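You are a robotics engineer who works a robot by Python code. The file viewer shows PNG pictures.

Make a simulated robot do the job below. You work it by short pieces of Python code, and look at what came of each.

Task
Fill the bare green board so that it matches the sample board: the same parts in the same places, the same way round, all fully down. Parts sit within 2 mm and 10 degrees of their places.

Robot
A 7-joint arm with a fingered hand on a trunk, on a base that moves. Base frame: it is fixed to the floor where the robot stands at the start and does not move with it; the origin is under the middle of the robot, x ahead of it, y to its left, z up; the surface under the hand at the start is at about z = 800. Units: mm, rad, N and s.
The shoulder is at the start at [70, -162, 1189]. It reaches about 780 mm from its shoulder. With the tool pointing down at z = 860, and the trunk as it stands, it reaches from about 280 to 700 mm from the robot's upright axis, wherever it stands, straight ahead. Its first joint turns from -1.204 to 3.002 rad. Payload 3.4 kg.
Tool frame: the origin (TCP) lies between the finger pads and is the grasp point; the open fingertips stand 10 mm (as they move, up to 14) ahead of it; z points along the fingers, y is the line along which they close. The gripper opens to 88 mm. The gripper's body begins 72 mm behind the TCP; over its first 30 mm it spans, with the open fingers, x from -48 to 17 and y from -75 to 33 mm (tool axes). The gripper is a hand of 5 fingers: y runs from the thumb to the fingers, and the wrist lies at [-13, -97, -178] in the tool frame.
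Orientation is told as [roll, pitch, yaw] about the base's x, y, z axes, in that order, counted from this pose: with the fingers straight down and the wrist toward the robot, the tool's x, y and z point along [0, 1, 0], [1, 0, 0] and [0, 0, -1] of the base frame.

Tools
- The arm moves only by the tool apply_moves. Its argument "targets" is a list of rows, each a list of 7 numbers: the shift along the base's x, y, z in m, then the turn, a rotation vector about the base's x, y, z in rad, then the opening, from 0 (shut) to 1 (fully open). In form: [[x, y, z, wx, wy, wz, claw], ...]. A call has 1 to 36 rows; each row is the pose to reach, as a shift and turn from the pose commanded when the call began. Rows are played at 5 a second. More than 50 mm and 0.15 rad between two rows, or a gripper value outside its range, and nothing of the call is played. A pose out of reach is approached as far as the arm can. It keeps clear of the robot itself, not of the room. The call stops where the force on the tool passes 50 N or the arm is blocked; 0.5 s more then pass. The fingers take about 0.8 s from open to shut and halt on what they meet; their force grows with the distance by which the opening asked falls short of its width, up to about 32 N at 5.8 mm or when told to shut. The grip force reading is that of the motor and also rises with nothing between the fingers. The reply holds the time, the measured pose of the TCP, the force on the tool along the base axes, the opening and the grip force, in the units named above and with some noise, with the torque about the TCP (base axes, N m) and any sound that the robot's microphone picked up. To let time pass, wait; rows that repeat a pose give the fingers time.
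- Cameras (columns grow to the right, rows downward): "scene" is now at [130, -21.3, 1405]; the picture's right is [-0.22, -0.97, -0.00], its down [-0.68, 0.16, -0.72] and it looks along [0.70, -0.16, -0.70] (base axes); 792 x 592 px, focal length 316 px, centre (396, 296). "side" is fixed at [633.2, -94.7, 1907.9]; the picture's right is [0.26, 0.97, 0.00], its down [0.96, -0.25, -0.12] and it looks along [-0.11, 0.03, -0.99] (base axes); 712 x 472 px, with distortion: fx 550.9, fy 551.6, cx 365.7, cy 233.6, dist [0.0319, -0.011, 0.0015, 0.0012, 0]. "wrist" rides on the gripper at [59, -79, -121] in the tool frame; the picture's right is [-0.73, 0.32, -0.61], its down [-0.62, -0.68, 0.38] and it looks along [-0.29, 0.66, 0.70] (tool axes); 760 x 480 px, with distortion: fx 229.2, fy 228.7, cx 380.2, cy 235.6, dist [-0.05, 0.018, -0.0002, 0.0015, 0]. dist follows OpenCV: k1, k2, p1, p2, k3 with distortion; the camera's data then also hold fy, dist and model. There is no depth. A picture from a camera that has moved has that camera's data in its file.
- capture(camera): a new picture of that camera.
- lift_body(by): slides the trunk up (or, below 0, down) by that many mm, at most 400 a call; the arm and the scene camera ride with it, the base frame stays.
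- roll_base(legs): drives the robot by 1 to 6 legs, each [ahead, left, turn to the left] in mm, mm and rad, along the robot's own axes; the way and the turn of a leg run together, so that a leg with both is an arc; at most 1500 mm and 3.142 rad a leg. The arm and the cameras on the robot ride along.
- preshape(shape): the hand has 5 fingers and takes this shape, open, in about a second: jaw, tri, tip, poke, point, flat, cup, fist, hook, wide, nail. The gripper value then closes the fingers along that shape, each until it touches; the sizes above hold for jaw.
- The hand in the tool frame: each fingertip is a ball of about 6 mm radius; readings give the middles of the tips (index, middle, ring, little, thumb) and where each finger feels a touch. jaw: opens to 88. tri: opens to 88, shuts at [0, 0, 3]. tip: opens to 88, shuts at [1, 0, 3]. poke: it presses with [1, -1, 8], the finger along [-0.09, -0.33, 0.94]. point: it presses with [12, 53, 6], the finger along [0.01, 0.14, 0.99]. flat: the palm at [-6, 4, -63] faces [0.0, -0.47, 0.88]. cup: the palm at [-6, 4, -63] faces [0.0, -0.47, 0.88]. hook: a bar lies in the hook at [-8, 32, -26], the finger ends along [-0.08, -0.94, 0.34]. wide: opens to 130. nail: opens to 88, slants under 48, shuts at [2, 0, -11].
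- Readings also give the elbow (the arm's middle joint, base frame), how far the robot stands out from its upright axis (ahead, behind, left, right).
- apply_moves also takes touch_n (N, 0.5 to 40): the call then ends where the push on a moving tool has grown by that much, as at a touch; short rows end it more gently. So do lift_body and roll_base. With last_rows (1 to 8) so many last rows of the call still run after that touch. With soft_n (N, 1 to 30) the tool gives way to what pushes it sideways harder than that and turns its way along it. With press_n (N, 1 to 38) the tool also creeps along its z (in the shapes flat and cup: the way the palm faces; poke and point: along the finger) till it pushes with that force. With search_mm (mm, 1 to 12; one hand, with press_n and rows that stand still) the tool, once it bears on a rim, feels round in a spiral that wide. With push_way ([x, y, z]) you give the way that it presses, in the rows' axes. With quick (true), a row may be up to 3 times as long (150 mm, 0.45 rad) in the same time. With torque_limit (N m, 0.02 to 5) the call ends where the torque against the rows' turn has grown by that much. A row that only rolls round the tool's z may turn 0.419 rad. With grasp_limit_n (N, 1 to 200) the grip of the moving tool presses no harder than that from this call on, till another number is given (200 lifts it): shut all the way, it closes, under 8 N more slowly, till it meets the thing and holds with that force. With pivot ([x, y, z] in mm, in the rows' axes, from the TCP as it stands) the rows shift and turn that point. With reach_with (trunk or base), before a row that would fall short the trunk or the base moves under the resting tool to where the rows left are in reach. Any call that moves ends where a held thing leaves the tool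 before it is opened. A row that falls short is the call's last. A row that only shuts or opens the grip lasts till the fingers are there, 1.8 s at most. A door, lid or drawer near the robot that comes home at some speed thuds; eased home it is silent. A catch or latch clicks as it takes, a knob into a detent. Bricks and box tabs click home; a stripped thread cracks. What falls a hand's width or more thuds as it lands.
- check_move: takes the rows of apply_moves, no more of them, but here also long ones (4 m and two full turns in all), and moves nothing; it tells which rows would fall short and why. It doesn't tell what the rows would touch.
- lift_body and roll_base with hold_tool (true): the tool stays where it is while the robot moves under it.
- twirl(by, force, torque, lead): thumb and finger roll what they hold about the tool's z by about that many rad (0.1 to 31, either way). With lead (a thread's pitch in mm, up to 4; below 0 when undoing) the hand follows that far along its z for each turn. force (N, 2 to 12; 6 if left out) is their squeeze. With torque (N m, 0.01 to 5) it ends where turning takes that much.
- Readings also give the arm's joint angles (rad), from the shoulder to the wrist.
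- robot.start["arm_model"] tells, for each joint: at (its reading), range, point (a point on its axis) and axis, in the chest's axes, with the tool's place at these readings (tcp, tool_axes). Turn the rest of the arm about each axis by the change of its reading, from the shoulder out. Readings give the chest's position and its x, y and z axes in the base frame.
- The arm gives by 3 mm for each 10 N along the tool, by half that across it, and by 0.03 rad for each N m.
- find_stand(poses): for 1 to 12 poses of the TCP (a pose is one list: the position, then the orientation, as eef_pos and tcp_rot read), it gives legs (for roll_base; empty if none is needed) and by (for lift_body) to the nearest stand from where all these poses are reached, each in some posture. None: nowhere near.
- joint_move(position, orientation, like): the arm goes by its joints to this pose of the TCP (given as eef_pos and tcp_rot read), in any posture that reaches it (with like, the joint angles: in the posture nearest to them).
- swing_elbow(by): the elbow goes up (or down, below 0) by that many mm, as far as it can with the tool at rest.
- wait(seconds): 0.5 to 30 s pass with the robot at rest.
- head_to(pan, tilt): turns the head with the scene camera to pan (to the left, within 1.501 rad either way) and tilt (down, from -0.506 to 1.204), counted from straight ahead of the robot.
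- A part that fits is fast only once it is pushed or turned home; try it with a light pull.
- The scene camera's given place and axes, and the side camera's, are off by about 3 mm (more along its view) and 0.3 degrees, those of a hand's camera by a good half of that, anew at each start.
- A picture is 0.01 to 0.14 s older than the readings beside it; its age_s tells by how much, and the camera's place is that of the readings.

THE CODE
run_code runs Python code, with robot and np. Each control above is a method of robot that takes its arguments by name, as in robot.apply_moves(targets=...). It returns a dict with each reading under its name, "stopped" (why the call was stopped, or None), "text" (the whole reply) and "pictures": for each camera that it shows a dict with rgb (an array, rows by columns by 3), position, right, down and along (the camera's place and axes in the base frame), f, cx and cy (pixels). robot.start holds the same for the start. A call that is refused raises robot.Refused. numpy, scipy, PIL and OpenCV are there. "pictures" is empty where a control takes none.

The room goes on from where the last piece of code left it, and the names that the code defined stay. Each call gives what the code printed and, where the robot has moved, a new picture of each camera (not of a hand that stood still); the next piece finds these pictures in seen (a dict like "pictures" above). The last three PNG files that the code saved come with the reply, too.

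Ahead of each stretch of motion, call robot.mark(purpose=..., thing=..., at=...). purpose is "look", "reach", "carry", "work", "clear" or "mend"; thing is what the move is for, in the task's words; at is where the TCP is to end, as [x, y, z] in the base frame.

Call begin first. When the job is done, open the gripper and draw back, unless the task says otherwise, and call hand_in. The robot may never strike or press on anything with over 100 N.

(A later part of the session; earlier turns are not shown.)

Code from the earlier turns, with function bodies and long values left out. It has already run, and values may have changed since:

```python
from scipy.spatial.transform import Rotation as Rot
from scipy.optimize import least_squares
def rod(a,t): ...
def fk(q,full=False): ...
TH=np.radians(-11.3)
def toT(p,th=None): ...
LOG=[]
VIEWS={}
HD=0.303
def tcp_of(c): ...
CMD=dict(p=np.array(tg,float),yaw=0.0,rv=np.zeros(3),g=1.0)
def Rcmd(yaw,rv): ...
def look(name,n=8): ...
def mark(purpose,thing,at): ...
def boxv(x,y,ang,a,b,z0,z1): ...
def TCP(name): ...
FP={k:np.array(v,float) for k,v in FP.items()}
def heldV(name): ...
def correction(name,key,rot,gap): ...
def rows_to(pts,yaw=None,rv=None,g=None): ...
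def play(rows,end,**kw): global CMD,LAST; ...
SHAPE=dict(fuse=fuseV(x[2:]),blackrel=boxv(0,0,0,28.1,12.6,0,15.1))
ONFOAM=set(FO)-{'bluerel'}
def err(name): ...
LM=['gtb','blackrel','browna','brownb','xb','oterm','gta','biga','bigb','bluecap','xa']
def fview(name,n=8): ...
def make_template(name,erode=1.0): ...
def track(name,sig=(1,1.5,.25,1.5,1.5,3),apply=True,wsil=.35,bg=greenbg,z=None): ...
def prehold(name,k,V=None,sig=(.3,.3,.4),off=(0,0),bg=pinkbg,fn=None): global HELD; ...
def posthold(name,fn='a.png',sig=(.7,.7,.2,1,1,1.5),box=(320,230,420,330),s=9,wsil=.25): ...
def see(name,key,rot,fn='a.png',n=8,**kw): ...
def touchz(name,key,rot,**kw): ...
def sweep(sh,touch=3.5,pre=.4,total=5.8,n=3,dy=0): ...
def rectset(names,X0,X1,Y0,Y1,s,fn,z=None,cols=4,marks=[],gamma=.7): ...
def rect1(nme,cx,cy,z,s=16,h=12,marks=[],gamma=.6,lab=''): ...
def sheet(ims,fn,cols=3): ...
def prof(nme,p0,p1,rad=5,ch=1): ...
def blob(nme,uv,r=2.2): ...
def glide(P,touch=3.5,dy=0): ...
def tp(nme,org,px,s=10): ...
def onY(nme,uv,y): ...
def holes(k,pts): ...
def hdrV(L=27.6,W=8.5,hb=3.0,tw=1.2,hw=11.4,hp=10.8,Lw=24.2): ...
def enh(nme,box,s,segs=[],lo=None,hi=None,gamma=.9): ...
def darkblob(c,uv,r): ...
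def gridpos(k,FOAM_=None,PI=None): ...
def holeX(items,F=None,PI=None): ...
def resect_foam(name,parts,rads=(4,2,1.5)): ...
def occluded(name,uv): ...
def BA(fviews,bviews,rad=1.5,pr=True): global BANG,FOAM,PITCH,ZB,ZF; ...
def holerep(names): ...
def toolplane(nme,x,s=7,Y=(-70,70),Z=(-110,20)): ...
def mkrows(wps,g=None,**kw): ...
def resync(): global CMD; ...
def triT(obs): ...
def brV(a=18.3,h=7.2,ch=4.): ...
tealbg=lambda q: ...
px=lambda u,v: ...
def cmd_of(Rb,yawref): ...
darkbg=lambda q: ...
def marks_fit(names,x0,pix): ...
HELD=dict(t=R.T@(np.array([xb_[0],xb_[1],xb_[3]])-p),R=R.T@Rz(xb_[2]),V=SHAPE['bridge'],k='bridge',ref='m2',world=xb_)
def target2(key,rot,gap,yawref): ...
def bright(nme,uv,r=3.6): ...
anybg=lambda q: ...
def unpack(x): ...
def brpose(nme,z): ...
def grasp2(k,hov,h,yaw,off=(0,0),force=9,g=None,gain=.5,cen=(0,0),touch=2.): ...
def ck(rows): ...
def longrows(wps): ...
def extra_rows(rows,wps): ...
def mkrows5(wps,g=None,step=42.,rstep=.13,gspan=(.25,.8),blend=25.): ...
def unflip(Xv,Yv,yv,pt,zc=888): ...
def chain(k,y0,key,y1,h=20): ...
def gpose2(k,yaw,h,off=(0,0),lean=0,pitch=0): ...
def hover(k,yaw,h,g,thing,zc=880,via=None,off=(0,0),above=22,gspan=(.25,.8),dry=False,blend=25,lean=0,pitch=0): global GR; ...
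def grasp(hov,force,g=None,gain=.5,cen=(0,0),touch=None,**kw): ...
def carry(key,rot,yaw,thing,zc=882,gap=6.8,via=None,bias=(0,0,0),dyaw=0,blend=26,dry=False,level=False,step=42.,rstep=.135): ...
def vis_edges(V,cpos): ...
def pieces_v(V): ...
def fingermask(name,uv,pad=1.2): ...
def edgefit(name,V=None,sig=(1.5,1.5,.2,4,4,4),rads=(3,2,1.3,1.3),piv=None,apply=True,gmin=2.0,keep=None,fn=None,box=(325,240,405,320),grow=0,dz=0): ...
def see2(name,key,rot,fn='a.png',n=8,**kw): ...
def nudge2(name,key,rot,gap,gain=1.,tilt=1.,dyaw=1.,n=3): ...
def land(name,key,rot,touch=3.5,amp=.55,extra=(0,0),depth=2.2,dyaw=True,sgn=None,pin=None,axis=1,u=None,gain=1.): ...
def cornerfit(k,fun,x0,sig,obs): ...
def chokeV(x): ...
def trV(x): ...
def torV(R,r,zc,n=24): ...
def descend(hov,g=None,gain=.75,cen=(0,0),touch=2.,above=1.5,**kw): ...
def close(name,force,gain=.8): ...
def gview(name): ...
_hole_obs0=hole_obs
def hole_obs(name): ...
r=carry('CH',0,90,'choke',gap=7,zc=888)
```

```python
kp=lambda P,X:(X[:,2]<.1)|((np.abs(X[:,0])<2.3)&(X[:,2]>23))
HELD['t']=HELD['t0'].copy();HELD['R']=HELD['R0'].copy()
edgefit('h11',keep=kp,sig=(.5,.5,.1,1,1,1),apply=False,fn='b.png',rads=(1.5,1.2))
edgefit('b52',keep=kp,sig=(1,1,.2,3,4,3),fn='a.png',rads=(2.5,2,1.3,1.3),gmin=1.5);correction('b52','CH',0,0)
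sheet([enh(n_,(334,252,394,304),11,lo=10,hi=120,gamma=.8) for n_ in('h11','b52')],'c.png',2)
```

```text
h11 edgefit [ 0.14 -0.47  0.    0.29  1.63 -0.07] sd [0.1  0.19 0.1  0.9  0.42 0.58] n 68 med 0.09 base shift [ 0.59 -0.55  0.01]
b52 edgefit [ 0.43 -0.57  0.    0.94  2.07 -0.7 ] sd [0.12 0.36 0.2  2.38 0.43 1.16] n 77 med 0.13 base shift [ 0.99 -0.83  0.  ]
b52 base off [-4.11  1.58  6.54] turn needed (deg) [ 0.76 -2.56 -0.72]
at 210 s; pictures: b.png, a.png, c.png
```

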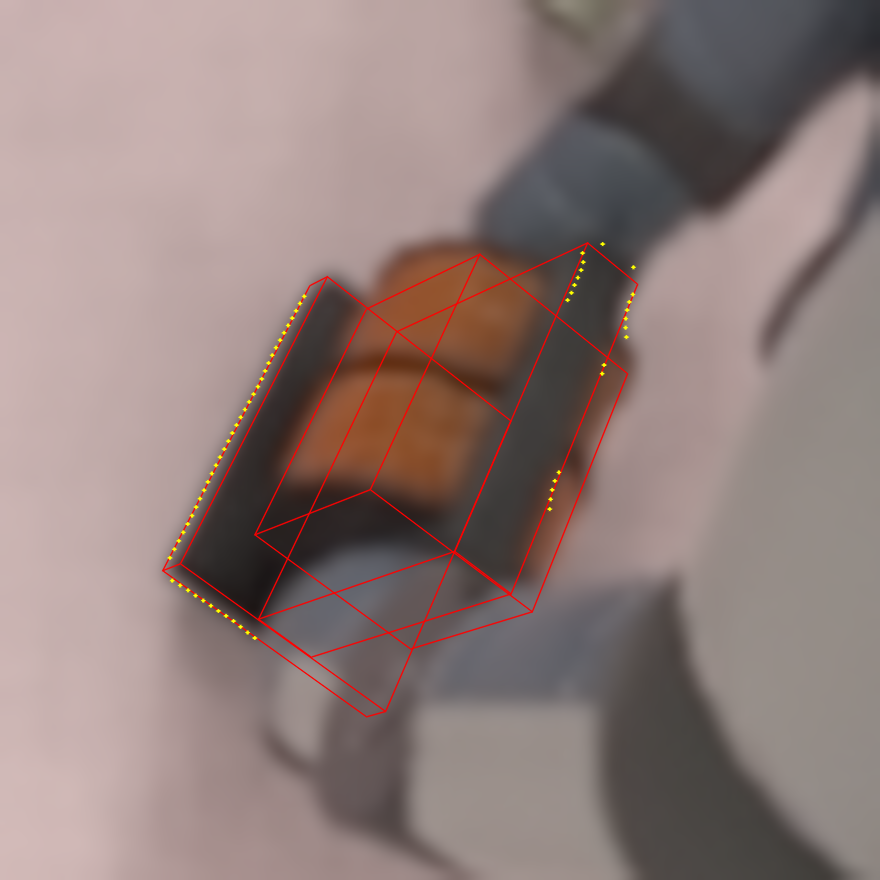

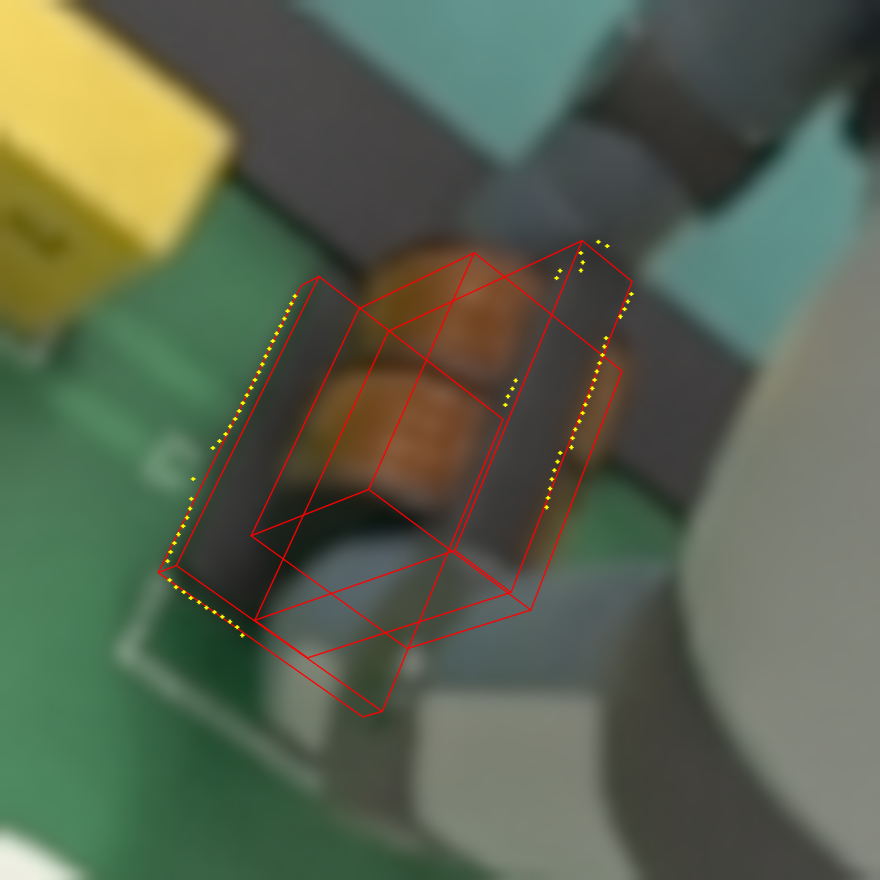

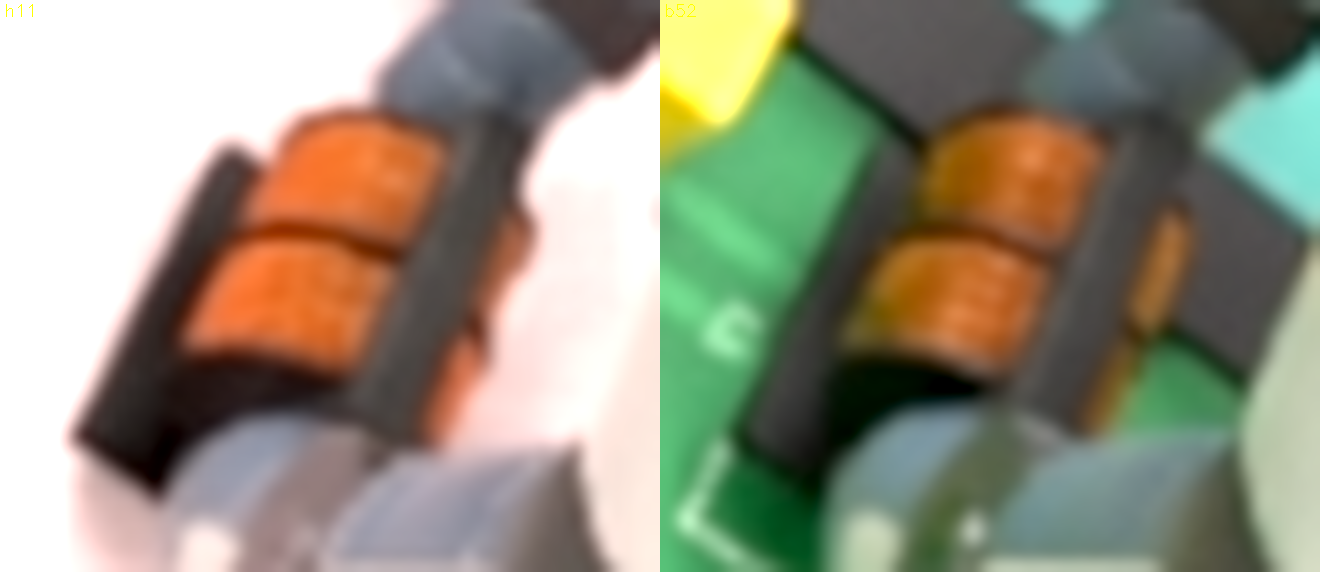

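```python
def calib_edges(name,**kw):
    t,R=HELD['t'].copy(),HELD['R'].copy();edgefit(name,**kw);HELD['Vf']=(HELD['V']@HELD['R'].T+HELD['t']-t)@R;HELD['t'],HELD['R']=t,R
kp=lambda P,X:(X[:,2]<1.)|((np.abs(X[:,0])<3.2)&(X[:,2]>22.5))
HELD['t']=HELD['t0']+[.15,0,0];HELD['R']=HELD['R0'].copy()
calib_edges('h11',keep=kp,sig=(1,1,.1,1,2,1),rads=(1.5,1.2))
EK=dict(V=HELD['Vf'],keep=kp,sig=(1,1,.15,1.5,3,2),rads=(2,1.3,1.3),gmin=1.5)
edgefit('b52',**EK);correction('b52','CH',0,0)
nudge2('b52','CH',0,5.1,gain=.9,tilt=0)
see2('b53','CH',0,**EK)
```

```text
h11 edgefit [-0.06 -0.53 -0.    0.14  1.99 -0.16] sd [0.1  0.2  0.1  0.92 0.47 0.59] n 66 med 0.07 base shift [ 0.49 -0.57  0.  ]
b52 edgefit [ 0.34 -0.17  0.    0.13  0.17 -0.66] sd [0.1  0.25 0.15 1.38 0.42 0.81] n 78 med 0.12 base shift [ 0.39 -0.2   0.  ]
b52 base off [-3.66  2.21  6.53] turn needed (deg) [-0.06 -0.66 -0.69]
shift [ 3.32 -2.   -1.43] turn [-0.   -0.   -0.69]
t 210.8 stop None eef [594.5  408.41 849.7 ] F [-0.04 -0.31 -0.6 ] M [0.01, 0.02, 0.0] open 20.2 gf 8.5 tips [0.7, 15.0, 3.0] [0.9, -16.0, 1.6] q [1.293, 0.499, -2.351, 1.662, 0.007, -0.265, 1.421] cz 1328.1
   > touch: [[0.8, 12.2, 3.6], -, -, -, [1.3, -11.5, 2.2]]
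   > joints allow a turn about the tool's z of: [2.269, -5.236]
b53 tcp [594.25 409.08 848.76] [ 1.02  0.23 89.48] cmd [596.14 408.37 849.66] 89.38603056563016
b53 d [ 0.37 -0.48 -0.91 -0.14  0.04  0.01] n 141 med 0.04 tcp [593.69 409.2  849.84]
b53 edgefit [ 0.16 -1.06  0.01  0.3  -1.08  0.47] sd [0.11 0.24 0.15 1.36 0.51 0.93] n 54 med 0.14 base shift [-0.13 -1.15  0.  ]
b53 base off [ 0.27 -2.43  5.76] turn needed (deg) [0.17 0.33 0.29]
arm err [-2.44  0.83  0.19  0.2 ]
at 211 s; pictures: scene, wrist, side, a.png
```

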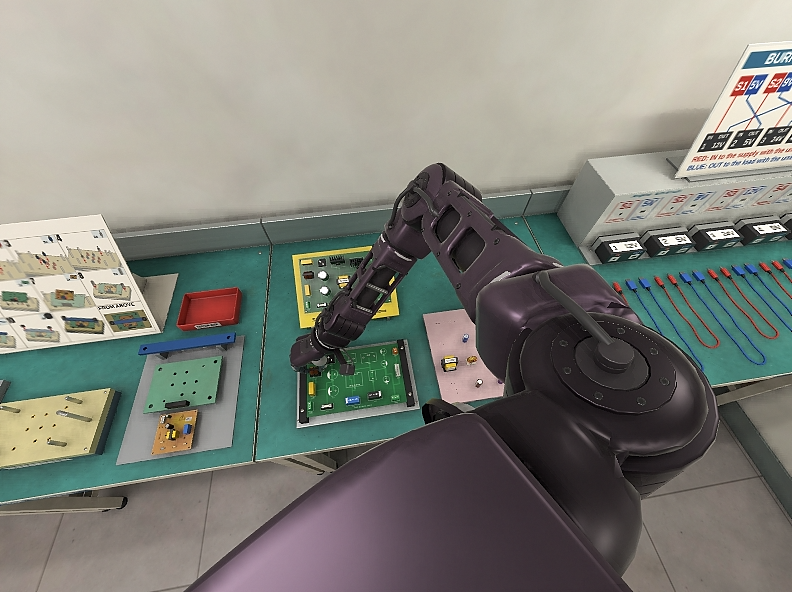

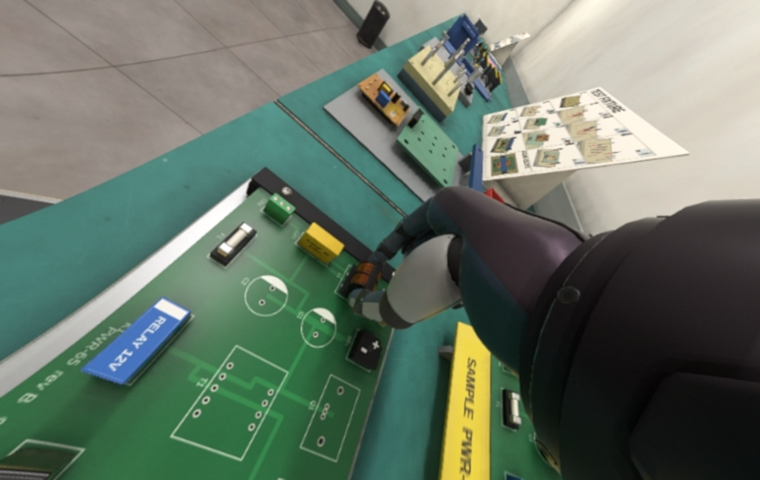

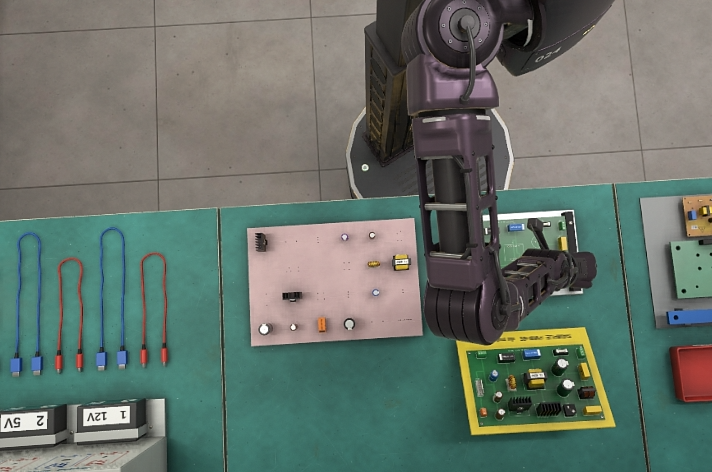

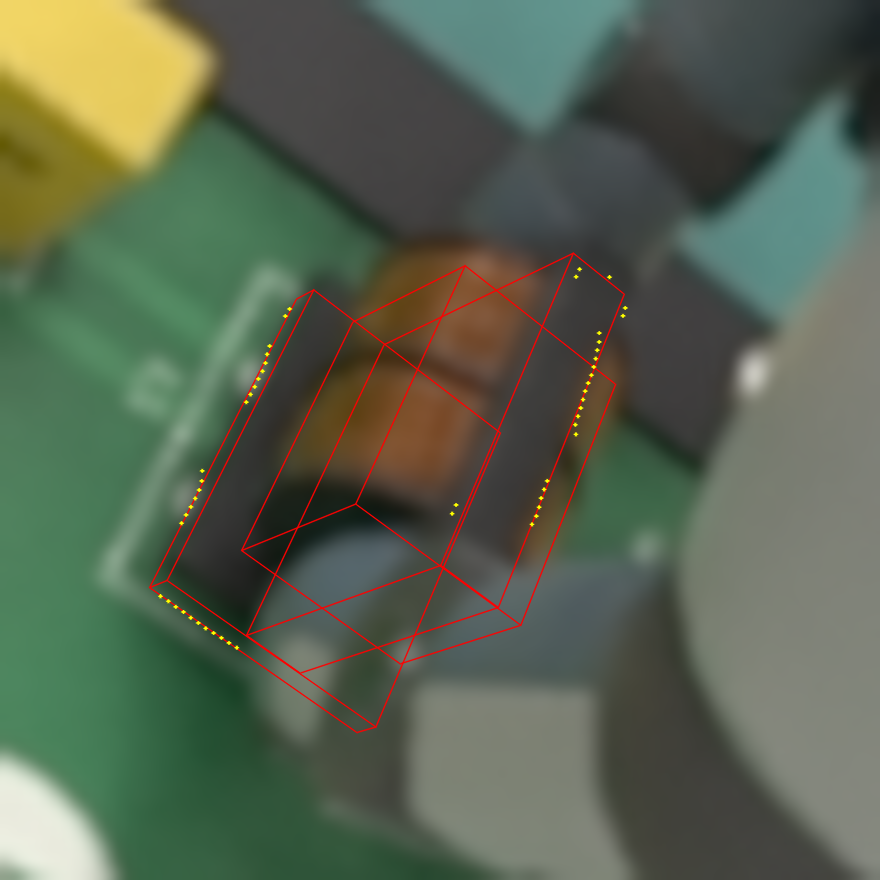

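```python
HELD['t']=HELD['t0']+[.15,0,0];HELD['R']=HELD['R0'].copy();edgefit('b52',**EK)
make_template('b52',erode=1.5);track('b53',wsil=0,sig=(1,1,.15,1.5,1.5,2));VIEWS['b53']['held']=heldV('b53');correction('b53','CH',0,0);print(err('b53'))
```

```text
b52 edgefit [ 0.34 -0.17  0.    0.13  0.17 -0.66] sd [0.1  0.25 0.15 1.38 0.42 0.81] n 78 med 0.12 base shift [ 0.39 -0.2   0.  ]
b53 track [0.1  0.03 0.02 0.77 0.67 1.22] sd [0.08 0.12 0.15 0.42 0.39 0.47] res 0.036 base shift [ 0.28 -0.17  0.02]
b53 base off [-0.14 -1.45  5.75] turn needed (deg) [ 0.64 -1.42  1.05]
[-2.44  0.83  0.19  0.2 ]
at 211 s; pictures: none, as the robot has not moved
```

```python
mark('work','choke',(*FP['CH'][:2],844))
land('b53','CH',0,touch=3.5,amp=.75,gain=.9,extra=(.15,0))
see('b54','CH',0,wsil=0,sig=(1,1,.2,1.5,2,2))
```

```text
pins off [-0.22 -1.48  5.75] dyaw 1.05 shift [0.34 1.35] sweep dir [0.01 1.  ]
t 212.9 stop stopped in row 8: the force on the tool changed by as much as was asked; the commanded pose now lies on the row's line, as far along as the tool got eef [594.28 411.53 848.6 ] F [-1.18 -0.24  1.8 ] M [-0.01, -0.02, -0.02] open 20.2 gf 8.4 tips [0.7, 15.0, 3.0] [0.9, -16.0, 1.6] q [1.29, 0.49, -2.351, 1.644, 0.009, -0.251, 1.415] cz 1328.1
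   > touch: [[0.3, 11.8, 2.8], -, -, -, [0.6, -11.9, 1.5]]
   > joints allow a turn about the tool's z of: [2.443, -5.236]
   > stopped in row 8: the force on the tool changed by as much as was asked; the commanded pose now lies on the row's line, as far along as the tool got
b54 tcp [594.08 411.89 847.65] [ 1.14  0.14 90.18] cmd [596.48 409.88 848.06] 90.43370168938331
b54 d [ 0.28  0.38 -0.17  0.03 -0.03 -0.08] n 141 med 0.056 tcp [594.55 411.57 847.79]
b54 track [-0.07  0.33  0.03  0.39 -0.21  1.34] sd [0.1  0.15 0.19 0.52 0.49 0.58] res 0.049 base shift [-0.12  0.24  0.03]
b54 base off [1.09 1.33 3.68] turn needed (deg) [ 0.24 -0.61  0.66]
arm err [-1.93  1.69 -0.24 -0.34]
at 213 s; pictures: scene, wrist, side, a.png
```

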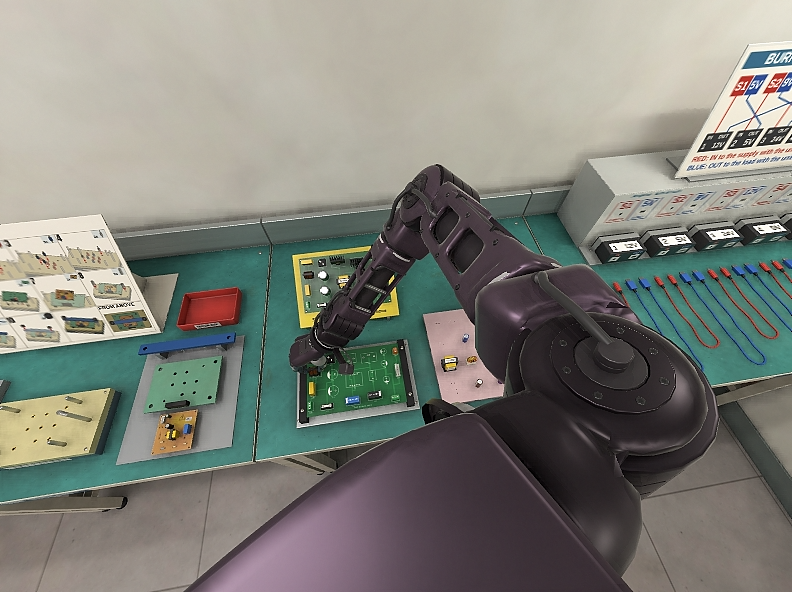

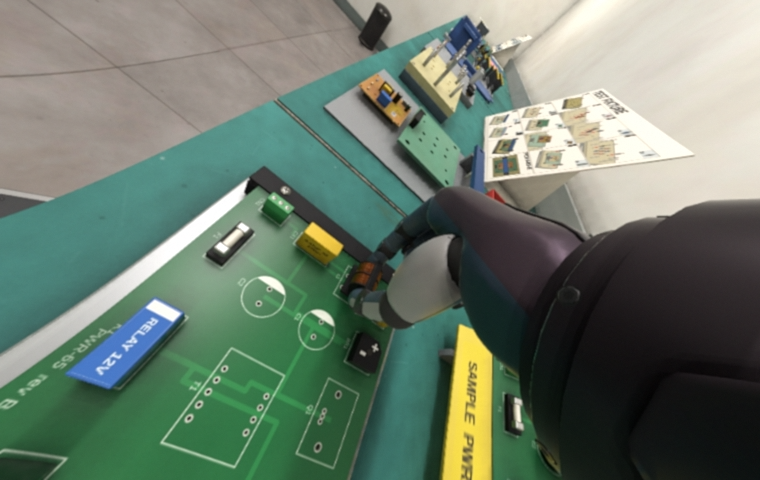

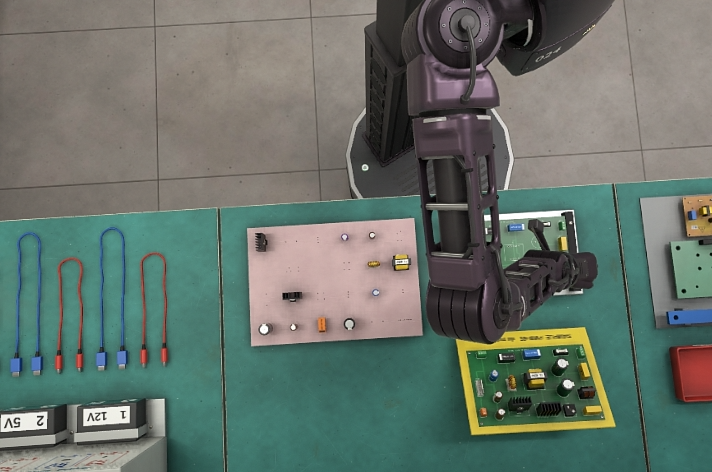

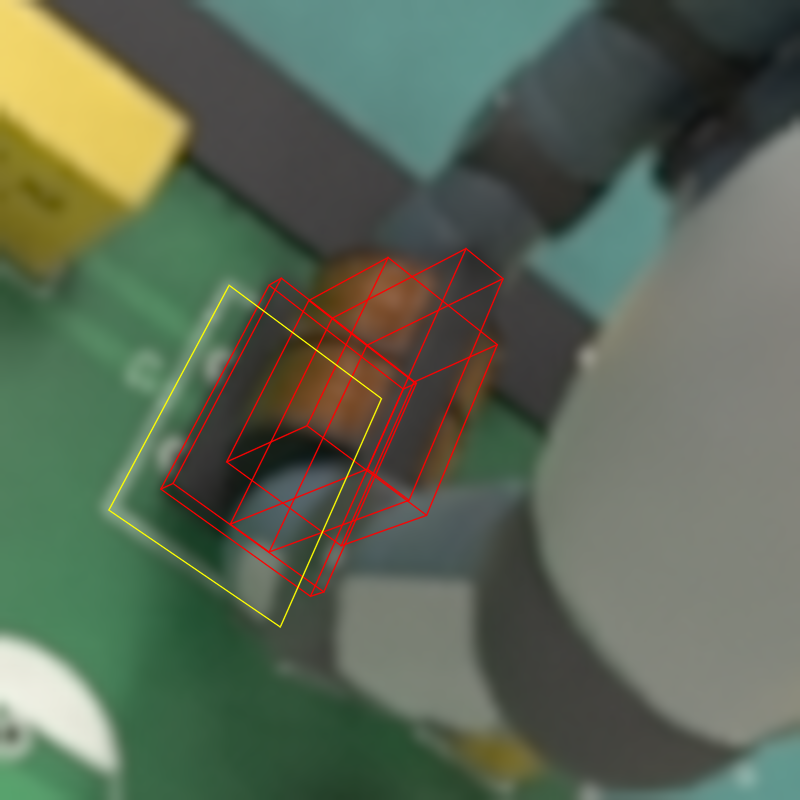

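```python
def logof(name):
    v=VIEWS[name];p=tcp_of(v)[0];c=[(np.linalg.norm(np.array(r['eef_pos'])-p)+(0 if np.allclose(r['fingertips'],v['tips']) else 50),i) for i,r in enumerate(LOG) if 'joint angles' in r];return LOG[min(c)[1]],min(c)
RBT=rod(np.array([0,0,1.]),HD-TH)
def jac(q):
    p,R,P_,A_=fk(np.array(q),True);return np.vstack([RBT@np.cross(A_,p-P_).T,RBT@A_.T])
def err6(name):
    v=VIEWS[name];p,R=TCP(name);Rc=rod(np.array([0,0,1.]),-TH)@Rcmd(v['cmd']['yaw'],v['cmd']['rv']);return np.r_[p-toT(v['cmd']['p']),Rot.from_matrix(R@Rc.T).as_rotvec()]
def dcmd(a,b):
    A,B=VIEWS[a]['cmd'],VIEWS[b]['cmd'];return np.r_[toT(B['p']-A['p']),toT(Rot.from_matrix(Rcmd(B['yaw'],B['rv'])@Rcmd(A['yaw'],A['rv']).T).as_rotvec())]
order=[k for k in VIEWS if 'cmd' in VIEWS[k] and 'tips' in VIEWS[k] and k[0] in 'bfghm']
for a,b in zip(order[:-1],order[1:]):
    d=dcmd(a,b)
    if np.linalg.norm(d[:3])<30 and np.abs(d[3:]).max()<.2:
        ra,_=logof(a);rb,_=logof(b);J=jac(ra['joint angles']);dq=np.linalg.pinv(J*np.r_[1,1,1,300,300,300][:,None])@(d*np.r_[1,1,1,300,300,300])
        e=err6(b)-err6(a);print(a,b,'S' if ra['stopped'] else '-','S' if rb['stopped'] else '-','F',round(ra['ft_force'][2],1),round(rb['ft_force'][2],1),'cmd',d[:3].round(1),np.degrees(d[5]).round(1),'derr',e[:3].round(2),(e[3:]*1000).round(1),'dq',(dq*1000).round(0),'read',((np.array(rb['joint angles'])-ra['joint angles'])*1000).round(0))
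```

```text
0.3 cmd [-0.  -0.   3.5] 0.0 derr [-0.09 -1.26 -1.44] [-7.   2.3  0.8] dq [  0.   1.   1.  13.  -1. -12.   7.] read [  1.   3.   2.  12.  -3. -14.   7.]
b10 b11 - - F -0.3 0.3 cmd [-0.8  2.4  0.1] 3.3 derr [-0.05 -0.91  0.29] [ 3.  -0.7 -4.7] dq [ 27.  13. -20. -15.  42. -10. -42.] read [ 25.  14. -21. -14.  41.  -7. -40.]
b11 b12 - S F 0.3 -0.4 cmd [ 0.1  0.8 -4.7] 0.2 derr [0.33 1.7  1.24] [-0.9  1.8  8.4] dq [  2.  -3.  -4. -20.   3.  14. -11.] read [ 10.  -1.  -7. -23.  11.   7. -12.]
b12 b13 S - F -0.4 -0.4 cmd [-0.7 -1.4  1.6] -4.3 derr [-0.65 -1.01  1.12] [ 1.4 -1.9  1.7] dq [-36. -18.  24.  28. -61.   8.  63.] read [-36. -14.  23.  35. -59.   9.  63.]
b13 b14 - - F -0.4 4.1 cmd [ 0.6  1.1 -4.5] 0.0 derr [-0.2   0.66 -0.63] [1.4 1.5 0.2] dq [  3.  -4.  -3. -20.   1.  14.  -8.] read [  5.  -6.  -5. -28.   3.  21. -11.]
b14 b15 - - F 4.1 4.1 cmd [ 0.7 -0.3 -2. ] 0.0 derr [-0.5   0.29  1.31] [ 0.8 -0.1 -0. ] dq [ 1.  0.  0. -9.  3.  7. -5.] read [0. 0. 0. 0. 0. 0. 0.]
b15 b16 - - F 4.1 0.8 cmd [0. 0. 2.] 0.0 derr [-0.52 -0.9  -2.23] [-3.1 -0.5  0.5] dq [ 0.  1.  1.  8. -1. -7.  4.] read [-2.  2. -2.  4. -2. -4.  4.]
f3 h3 - - F 0.2 1.3 cmd [ -0.4  -0.5 -23. ] -0.1 derr [-1.07  1.32 -1.56] [ 0.3 -0.2  0.2] dq [-13. -51. -15. -83. -21.  22. -39.] read [-12. -58. -12. -89. -24.  21. -39.]
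b17 b18 - S F 0.0 1.8 cmd [-0.5 -0.5 -4.2] 0.0 derr [ 0.32 -0.09  1.1 ] [-0.   1.4  0.1] dq [ -2.  -5.  -5. -15.  -0.  11.  -8.] read [  0.   0.  -3. -12.   3.   9.  -7.]
b18 b19 S - F 1.8 3.3 cmd [-1.1  0.3 -0.5] -0.8 derr [ 0.16 -0.59 -0.18] [ 1.7 -1.4 -1.5] dq [-13.  -6.  10.   4. -21.  -3.  20.] read [-19.  -6.  14.   7. -26.   1.  25.]
b19 b20 - S F 3.3 2.3 cmd [ 0.5 -0.1  0.3] -0.3 derr [ 0.29  0.58 -0.22] [-0.3  1.5  2.7] dq [-3. -0.  4.  1. -4. -1.  6.] read [ 5.  0. -2. -3.  7.  0. -2.]
b20 b21 S - F 2.3 -0.9 cmd [1.  0.7 0.9] 0.6 derr [-0.51  0.44 -0.15] [ 0.4  0.1 -1.8] dq [ 13.   3.  -8.  -2.  16.  -1. -14.] read [ 10.   0.  -7.  -2.   9.  -3. -10.]
b21 b22 - S F -0.9 1.6 cmd [ 0.3 -0.4 -4.2] 1.4 derr [ 0.51 -0.72  0.02] [ 1.2  0.  -7.3] dq [ 19.   1. -23. -22.  31.  15. -41.] read [ 16.   4. -19. -23.  31.  19. -35.]
b22 b23 S - F 1.6 4.3 cmd [-0.9 -0.  -2.3] 0.0 derr [0.18 0.25 1.67] [ 1.  -1.1 -0.3] dq [-2. -4. -2. -7. -3.  5. -3.] read [-4. -4.  0.  0. -7.  2.  0.]
f4 h4 - - F 0.1 0.4 cmd [ -1.1  -1.  -21.1] -0.1 derr [-1.59 -1.86  0.33] [-2.4 -1.9  0.7] dq [  0. -65.  -6. -78. -17.   1. -23.] read [ -5. -59.  -5. -75. -15.   7. -28.]
b24 b25 - S F -0.1 1.5 cmd [ 0.2 -0.7 -3.2] 0.0 derr [-0.15 -0.94  0.78] [-2.4 -0.5 -0.8] dq [  1.  -4.  -5. -13.   3.   9.  -8.] read [  1.   2.  -4. -10.   5.  11.  -9.]
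b25 b26 S S F 1.5 2.8 cmd [-0.1  1.3 -4.3] 0.0 derr [ 0.34  1.02 -0.03] [ 3.1 -0.1 -1.3] dq [  4. -12.  -6. -16.   0.   4.  -8.] read [  6. -14.  -7. -16.   2.   2.  -7.]
f5 h5 - - F 0.6 0.3 cmd [ -0.8  -1.1 -23. ] -0.1 derr [-1.35  0.09 -3.34] [-1.2 -3.1  0.7] dq [-21. -60.  -9. -93.  -4.  27. -42.] read [ -30.  -68.   -1. -103.   -9.   29.  -46.]
b27 b28 - - F -0.3 0.3 cmd [-0.4 -1.8 -0.6] 1.2 derr [ 0.95 -0.11  0.12] [ 0.2  2.4 -4.2] dq [  1.  -2.  -4.  -1.  -1.  -9. -16.] read [  0.   0.   0.  -1.   0. -10. -17.]
b28 b29 - S F 0.3 2.3 cmd [-0.7 -0.  -2.4] 1.3 derr [-0.61 -0.01  1.  ] [ 0.5 -3.  -2.3] dq [ -2. -11.  -4. -16.  -1. -10. -23.] read [ -2.  -8.  -3.  -9.  -5.  -9. -14.]
b29 b30 S - F 2.3 -0.4 cmd [0.1 0.6 0.9] -0.7 derr [-0.51  0.16  0.03] [0.6 2.  3.5] dq [ 0.  4.  2.  5.  1.  5. 11.] read [ 0.  3.  3.  9. -2.  3. 10.]
b30 b31 - S F -0.4 1.9 cmd [ 0.7  0.1 -4.8] 0.0 derr [-0.33  0.71 -0.04] [-0.3 -0.3  0.3] dq [ -8.  -8.  -0. -24.   0.   2. -16.] read [ -8. -12.   4. -30.   0.  -1. -17.]
f6 h6 - - F 0.0 0.2 cmd [ -0.2   0.8 -22.3] 0.0 derr [-0.23  1.24 -1.  ] [-1.8 -1.6  1.4] dq [-33. -63.  14. -85.  33.  -6. -64.] read [ 18. -61. -51. -84.  66.   5. -82.]
b32 b33 - - F 0.5 -0.2 cmd [ 0.7 -0.9 -0.2] 0.0 derr [ 0.55 -0.27  0.14] [-0.1  0.3 -0.3] dq [ 0.  3.  2. -1.  4.  2. -0.] read [-2.  5.  3.  2.  7.  2.  0.]
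b33 b34 - - F -0.2 3.6 cmd [-0.7 -0.  -6.4] 0.0 derr [-0.16 -0.55  1.95] [-0.3 -0.4  0.4] dq [ -1.  -3.  -2. -24.  -8.  23.  10.] read [ -2.  -5.   0. -24.  -8.  25.   7.]
b34 b35 - - F 3.6 3.6 cmd [-0.   0.3 -2. ] 0.0 derr [ 0.03 -0.21  0.83] [ 0.5 -1.4  0.1] dq [ 1. -1. -1. -8. -3.  6.  3.] read [0. 0. 0. 0. 0. 0. 0.]
f7 h7 - - F 0.2 -0.3 cmd [  1.2   0.1 -20.6] -0.0 derr [2.15 0.42 0.54] [-1.2  2.   0.1] dq [ 25. -23. -24. -81. -27.  62.  -1.] read [ 33. -23. -23. -83. -21.  56.  -5.]
b36 b37 - S F 0.3 1.0 cmd [-1.1 -0.2 -6.8] 0.0 derr [-0.44  0.09  0.49] [ 0.6 -0.4 -0.1] dq [ -3.  -4.  -3. -24.  -9.  25.   8.] read [ -5.  -6.  -2. -19.  -9.  23.   5.]
f8 g8 - S F 0.3 0.2 cmd [  0.1   0.5 -21.8] 0.0 derr [0.83 0.69 0.34] [ 0.6 -0.9  0.5] dq [ 68. -19. -62. -79. -23.  39. -16.] read [ 70. -20. -58. -81. -20.  38. -20.]
g8 h8 S - F 0.2 -0.3 cmd [-0.3  0.   0.6] 0.0 derr [ 0.35 -0.11  0.04] [-0.7 -0.2 -1.1] dq [-3. -0.  2.  3. -0. -1.  0.] read [-2.  1.  2.  4.  0. -3.  2.]
m2 m3 - - F -0.5 1.0 cmd [  0.2  -1.3 -19.3] 0.0 derr [-1.81 -0.48  1.41] [-0.2  0.3  0.5] dq [ -3. -16.  -8. -76.  -5. -69. -13.] read [  0.  -8. -21. -68.  -7. -69.   4.]
m3 m4 - - F 1.0 0.2 cmd [ 1.6 -0.3 -1.5] 0.0 derr [-0.09 -0.07 -1.  ] [ 0.  -0.3 -0.1] dq [  4.  -0.  -1. -11.   5.  -8.  -4.] read [  3.  -2.   0. -14.   3.  -8.  -5.]
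b39 b40 - - F -0.2 -0.8 cmd [ 2.1 -0.3 -2.6] 1.1 derr [ 0.47  0.1  -0.18] [4.7 1.4 6.9] dq [ 14.   7. -11. -19.  24.  -7. -24.] read [ 16.  11. -12. -25.  40. -16. -36.]
b40 b41 - S F -0.8 1.4 cmd [ 0.3 -0.4 -0.8] 1.8 derr [-0.01 -0.65 -0.77] [-3.3  2.9 -2.5] dq [ 16.  12. -16. -10.  31.   3. -31.] read [ 15.   8. -12. -12.  30.   9. -32.]
b41 b42 S S F 1.4 0.3 cmd [ 0.5  1.6 -0.3] 0.0 derr [-0.26 -0.44  0.13] [-0.3  0.4 -0.2] dq [ 4. -4. -2. -5. -1.  0. -0.] read [ 2. -5.  0. -3. -4.  2. -1.]
b42 b43 S - F 0.3 0.6 cmd [0. 0. 0.] 0.0 derr [-0.45  0.55  0.01] [ 0.9 -0.1  0.4] dq [0. 0. 0. 0. 0. 0. 0.] read [0. 0. 0. 0. 0. 0. 0.]
f9 h9 - - F -0.1 0.0 cmd [  0.6   0.6 -18.7] -0.1 derr [-0.2   0.01  0.47] [-3.6 -1.1  1.1] dq [ 56. -49. -35. -78. -21.  10. -47.] read [ 54. -44. -35. -79. -17.   7. -47.]
b44 b45 - S F 0.1 1.9 cmd [ 0.9 -0.8 -7.6] -0.8 derr [-1.02 -0.17 -0.5 ] [ 2.  -0.5  5.9] dq [ -7.  -7.   1. -25.  -6. -22.  -6.] read [ -8.  -7.   2. -24.  -1. -22. -14.]
f10 h10 - - F -0.1 -0.5 cmd [ -0.8  -0.1 -21.4] 0.0 derr [-1.71 -1.34  1.26] [-0.  0.  1.] dq [ 160.  -27.  -88. -160.  -44.   43.  -74.] read [ 180.  -27.  -91. -204.  -47.   61.  -99.]
b46 b47 - - F 0.4 -0.1 cmd [ 3.7 -0.2 -2.5] 1.0 derr [ 0.85 -0.67  0.12] [-4.5 -1.6  3.9] dq [-53.  59.  20.   8. -72. 180.  21.] read [-50.  54.  24.  -2. -68. 182.  19.]
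b47 b48 - S F -0.1 1.1 cmd [-0.8  0.9 -0.6] 0.6 derr [ 0.02  1.21 -0.77] [ 4.3  2.3 -1.3] dq [ 6. -2. -6. -4.  7.  2. -8.] read [  3.  -6.  -3. -11.   7.   8.  -9.]
b48 b49 S - F 1.1 0.9 cmd [ 0.2 -1.   0.4] 0.0 derr [-0.15 -0.36 -0.31] [ 0.1 -0.8 -0.4] dq [-0.  4.  0.  3.  1.  0.  0.] read [-3.  6.  0.  4. -2.  4.  0.]
b49 b50 - - F 0.9 -0.2 cmd [ 0.  -0.   1.1] 0.0 derr [ 0.27 -0.52 -0.26] [-0.7  0.7  0.2] dq [ 1.  1.  0.  4.  1. -3. -0.] read [ 1.  1.  2.  3.  2. -5.  0.]
b50 b51 - S F -0.2 -0.3 cmd [-0.5  0.1 -6. ] -2.8 derr [-0.23  0.8   0.91] [-2.5 -2.9 -1.8] dq [-42. -16.  29. -17. -61.   5.  47.] read [-41. -21.  29. -15. -61.  -4.  44.]
f11 g11 - - F -0.9 -0.1 cmd [  1.9   0.8 -22.1] 0.0 derr [-1.44  0.39  0.53] [-1.4 -0.7 -0.7] dq [-47. -80.  -4. -85. 119.  23. -97.] read [-58. -75.  10. -81. 101.  21. -82.]
g11 h11 - - F -0.1 0.1 cmd [ 1.7 -0.1 -1.1] 0.0 derr [0.36 0.24 0.04] [ 0.2 -0.1  0.4] dq [  1.  -5.  -0. -10.  -1.   4.   4.] read [  2.  -5.   0. -12.  -4.   5.   7.]
b52 b53 - - F 0.2 -0.6 cmd [ 3.3 -2.  -1.4] -0.7 derr [ 0.51 -1.53  0.66] [1.6 1.5 2.9] dq [-6.  8.  5. -7. -2.  2.  2.] read [-6. 12.  5. -5. -3.  9. -1.]
b53 b54 - S F -0.6 1.8 cmd [ 0.3  1.5 -1.6] 1.0 derr [ 0.51  0.86 -0.43] [ 0.1  1.3 -9.3] dq [ -0.  -9.  -4. -16.  -3.  21.  -5.] read [ -3.  -9.   0. -18.   2.  14.  -6.]
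at 213 s; pictures: none, as the robot has not moved
```

```python
W6=np.r_[1,1,1,300,300,300]
seqs=[];cur=[]
for a,b in zip(order[:-1],order[1:]):
    d=dcmd(a,b)
    if np.linalg.norm(d[:3])<30 and np.abs(d[3:]).max()<.2:
        ra,_=logof(a);rb,_=logof(b);J=jac(ra['joint angles']);Ji=np.linalg.pinv(J*W6[:,None]);dq=Ji@(d*W6);rd=np.array(rb['joint angles'])-ra['joint angles']
        N=np.eye(7)-Ji@(J*W6[:,None]);dq=dq+N@rd*.7
        cur.append(dict(a=a,b=b,J=J,dq=dq,e=err6(b)-err6(a),dn=Ji@(np.r_[0,0,-25.,0,0,0]),ok=(not ra['stopped']) and (not rb['stopped']) and max(ra['ft_force'][2],rb['ft_force'][2])<1.5,half=max(ra['ft_force'][2],rb['ft_force'][2])<2.5))
    elif cur:seqs.append(cur);cur=[]
seqs.append(cur)
def simu(dl,full=False):
    out=[];nm=[]
    for s in seqs:
        e=np.clip(-s[0]['dn'],-np.abs(dl),np.abs(dl))
        for m in s:
            e2=np.clip(e-m['dq'],-np.abs(dl),np.abs(dl));pr=m['J']@((e2-e)*np.sign(dl));e=e2
            if m['half']:
                w=np.r_[1/.4,1/.4,(1/.6 if m['ok'] else 0),1/.0012,1/.0012,1/.0012]*(1 if m['ok'] else .6);out.append((m['e']-pr)*w);nm.append((m['a'],m['b'],m['e'][:3].round(2),pr[:3].round(2),(m['e'][3:]*1e3).round(1),(pr[3:]*1e3).round(1),m['ok']))
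    return nm if full else np.concatenate(out)
print('before',np.sqrt(np.mean(simu(np.full(7,1e-9))**2)))
s=least_squares(lambda x:simu(x/1000),np.ones(7),loss='soft_l1');print(s.x,np.sqrt(np.mean(s.fun**2)))
for l in simu(s.x/1000,True):
    if l[-1]:print(*l[:-1])
```

```text
before 1.5501340938712853
[-0.01 -0.17  0.14  0.36  0.13 -0.04  1.09] 1.4994918244979134
g1 h1 [ 0.56 -0.11 -0.82] [-0.18 -0.23 -0.12] [-2.6  0.7  0.3] [-0.5  0.5 -0.3]
b1 b2 [-1.43 -0.02  1.04] [-0.04  0.03  0.02] [ 0.9 -1.9 -5.1] [0.1 0.2 0. ]
f2 h2 [ 0.82 -1.06  0.45] [ 0.09 -0.09  0.04] [ 0.2 -2.3 -0.5] [-0.4 -0.   0.4]
b10 b11 [-0.05 -0.91  0.29] [0.1  0.09 0.26] [ 3.  -0.7 -4.7] [ 0.5  0.6 -1.9]
f3 h3 [-1.07  1.32 -1.56] [0. 0. 0.] [ 0.3 -0.2  0.2] [0. 0. 0.]
f4 h4 [-1.59 -1.86  0.33] [ 0.01  0.   -0.01] [-2.4 -1.9  0.7] [ 0.  -0.1 -0. ]
f5 h5 [-1.35  0.09 -3.34] [0. 0. 0.] [-1.2 -3.1  0.7] [0. 0. 0.]
b27 b28 [ 0.95 -0.11  0.12] [ 0.   -0.01  0.01] [ 0.2  2.4 -4.2] [-0.1  0.   0. ]
f6 h6 [-0.23  1.24 -1.  ] [0.12 0.05 0.06] [-1.8 -1.6  1.4] [ 0.1 -0.3 -0.1]
b32 b33 [ 0.55 -0.27  0.14] [ 0.02 -0.04  0.01] [-0.1  0.3 -0.3] [-0.4 -0.2  0.4]
f7 h7 [2.15 0.42 0.54] [0.01 0.03 0.01] [-1.2  2.   0.1] [ 0.5 -0.  -0.7]
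m2 m3 [-1.81 -0.48  1.41] [0.01 0.   0.01] [-0.2  0.3  0.5] [ 0. -0.  0.]
m3 m4 [-0.09 -0.07 -1.  ] [ 0.04 -0.02  0.01] [ 0.  -0.3 -0.1] [-0.1 -0.2  0. ]
b39 b40 [ 0.47  0.1  -0.18] [ 0.09 -0.15 -0.02] [4.7 1.4 6.9] [-0.3 -0.2 -0. ]
f9 h9 [-0.2   0.01  0.47] [0. 0. 0.] [-3.6 -1.1  1.1] [0. 0. 0.]
f10 h10 [-1.71 -1.34  1.26] [0. 0. 0.] [-0.  0.  1.] [0. 0. 0.]
b46 b47 [ 0.85 -0.67  0.12] [ 0.24 -0.35 -0.3 ] [-4.5 -1.6  3.9] [-1.5 -1.3  1.5]
b49 b50 [ 0.27 -0.52 -0.26] [ 0.01 -0.01 -0.  ] [-0.7  0.7  0.2] [-0.   0.  -0.1]
f11 g11 [-1.44  0.39  0.53] [-0.11 -0.06 -0.03] [-1.4 -0.7 -0.7] [-0.1  0.2  0. ]
g11 h11 [0.36 0.24 0.04] [ 0.09 -0.01 -0.01] [ 0.2 -0.1  0.4] [ 0.1 -1.3  1.5]
b52 b53 [ 0.51 -1.53  0.66] [ 0.14 -0.12 -0.02] [1.6 1.5 2.9] [-0.1 -0.6  0.4]
at 213 s; pictures: none, as the robot has not moved
```

```python
touchz('b54','CH',0,wsil=0)
mark('mend','choke',(*FP['CH'][:2],844))
a=toT(CMD['p']);play(*rows_to([a+[0,0,1.2],a+[-.85,-.7,1.3],a+[-.85,-.7,1.1]]))
see('b55','CH',0,wsil=0,sig=(1,1,.15,1.5,2,2))
```

```text
b54 track [ 0.02  0.12 -0.23  0.58 -0.29  1.76] sd [0.07 0.11 0.1  0.52 0.47 0.59] res 0.049 base shift [-0.05 -0.03 -0.23]
b54 track [ 0.02  0.12 -0.23  0.58 -0.29  1.76] sd [0.07 0.11 0.1  0.52 0.47 0.59] res 0.048 base shift [-0.06 -0.03 -0.22]
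b54 base off [1.03 1.06 3.94] turn needed (deg) [ 0.44 -0.53  1.08]
t 213.9 stop None eef [594.09 410.98 849.6 ] F [ 0.35  0.27 -0.6 ] M [0.02, 0.01, 0.04] open 19.8 gf 7.8 tips [0.7, 15.0, 3.0] [0.9, -16.0, 1.6] q [1.293, 0.494, -2.351, 1.656, 0.01, -0.258, 1.414] cz 1328.1
   > touch: [[0.6, 11.9, 2.7], -, -, -, [1.1, -11.5, 2.3]]
   > joints allow a turn about the tool's z of: [2.443, -5.236]
b55 tcp [593.73 410.56 847.88] [ 1.15  0.19 89.97] cmd [595.63 409.18 849.13] 90.43370168938331
b55 d [ 0.36 -0.8  -0.89 -0.07  0.05  0.07] n 140 med 0.054 tcp [593.1  410.75 849.03]
b55 track [-0.01  0.32 -0.05  0.1  -0.18  0.4 ] sd [0.09 0.13 0.15 0.49 0.46 0.54] res 0.044 base shift [-0.06  0.3  -0.05]
b55 base off [-0.42  0.54  4.99] turn needed (deg) [-0.   -0.64 -0.26]
arm err [-2.53  1.57 -0.11 -0.36]
at 214 s; pictures: scene, wrist, side, a.png
```

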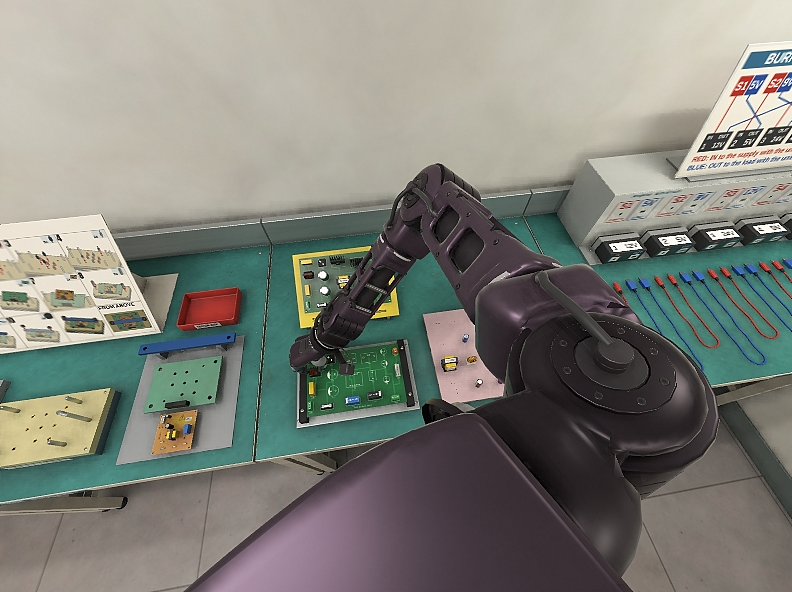

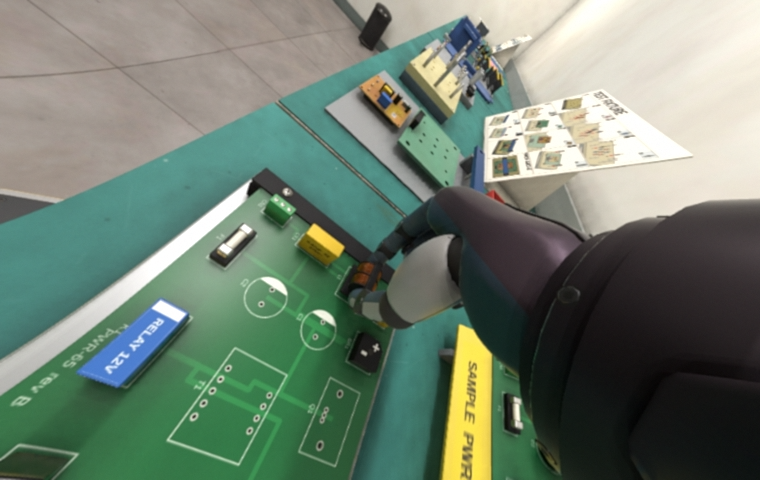

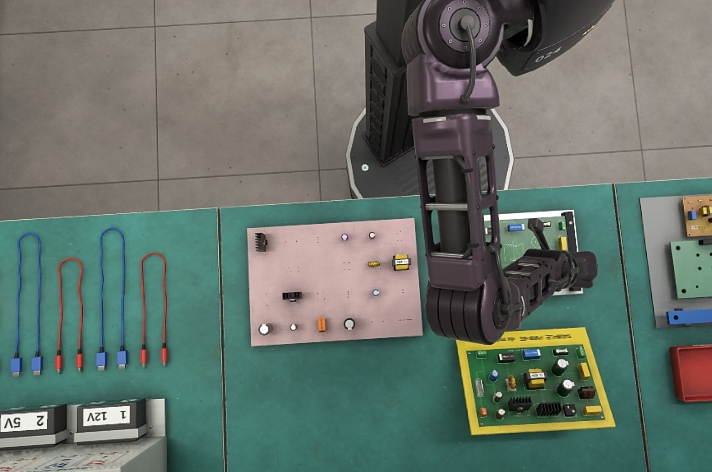

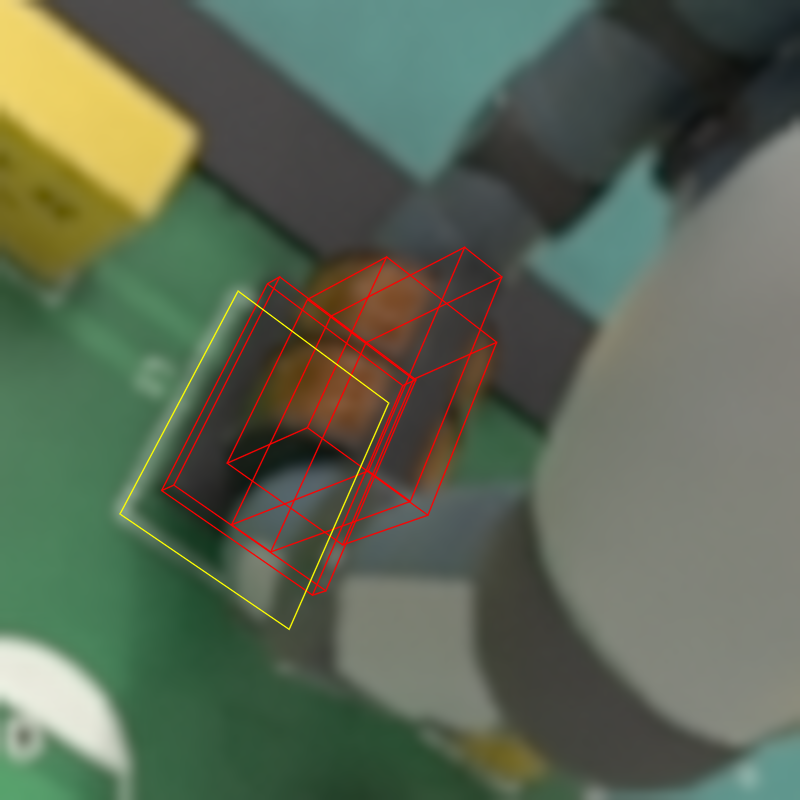

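```python
mark('work','choke',(*FP['CH'][:2],844))
land('b55','CH',0,touch=3.5,amp=.6,extra=(-.45,0))
see('b56','CH',0,wsil=0,sig=(1,1,.2,1.5,2,2))
```

```text
pins off [-0.45  0.54  4.99] dyaw 0 shift [ 0.   -0.54] sweep dir [ 0. -1.]
t 216.7 stop stopped in row 10: the force on the tool changed by as much as was asked; the commanded pose now lies on the row's line, as far along as the tool got eef [592.89 410.84 844.5 ] F [-0.12 -0.43  1.2 ] M [0.05, -0.02, 0.02] open 19.7 gf 7.8 tips [0.7, 15.0, 3.0] [0.9, -16.0, 1.6] q [1.274, 0.494, -2.34, 1.635, 0.003, -0.25, 1.408] cz 1328.1
   > touch: [[1.0, 12.5, 2.7], -, -, -, [0.9, -11.6, 2.1]]
   > joints allow a turn about the tool's z of: [2.443, -5.236]
   > stopped in row 10: the force on the tool changed by as much as was asked; the commanded pose now lies on the row's line, as far along as the tool got
b56 tcp [594.47 409.34 843.35] [ 1.11  0.24 90.12] cmd [595.63 408.51 844.14] 90.43370168938331
b56 d [-0.08 -1.17  0.07 -0.01 -0.01 -0.03] n 133 med 0.055 tcp [593.69 410.19 843.72]
b56 track [-0.14  0.41 -0.03 -0.09  0.27  1.8 ] sd [0.1  0.14 0.19 0.46 0.46 0.55] res 0.046 base shift [-0.07  0.44 -0.03]
b56 base off [ 0.19  0.13 -0.33] turn needed (deg) [-0.14 -1.07  1.12]
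arm err [-1.95  1.68 -0.23 -0.33]
at 217 s; pictures: scene, wrist, side, a.png
```

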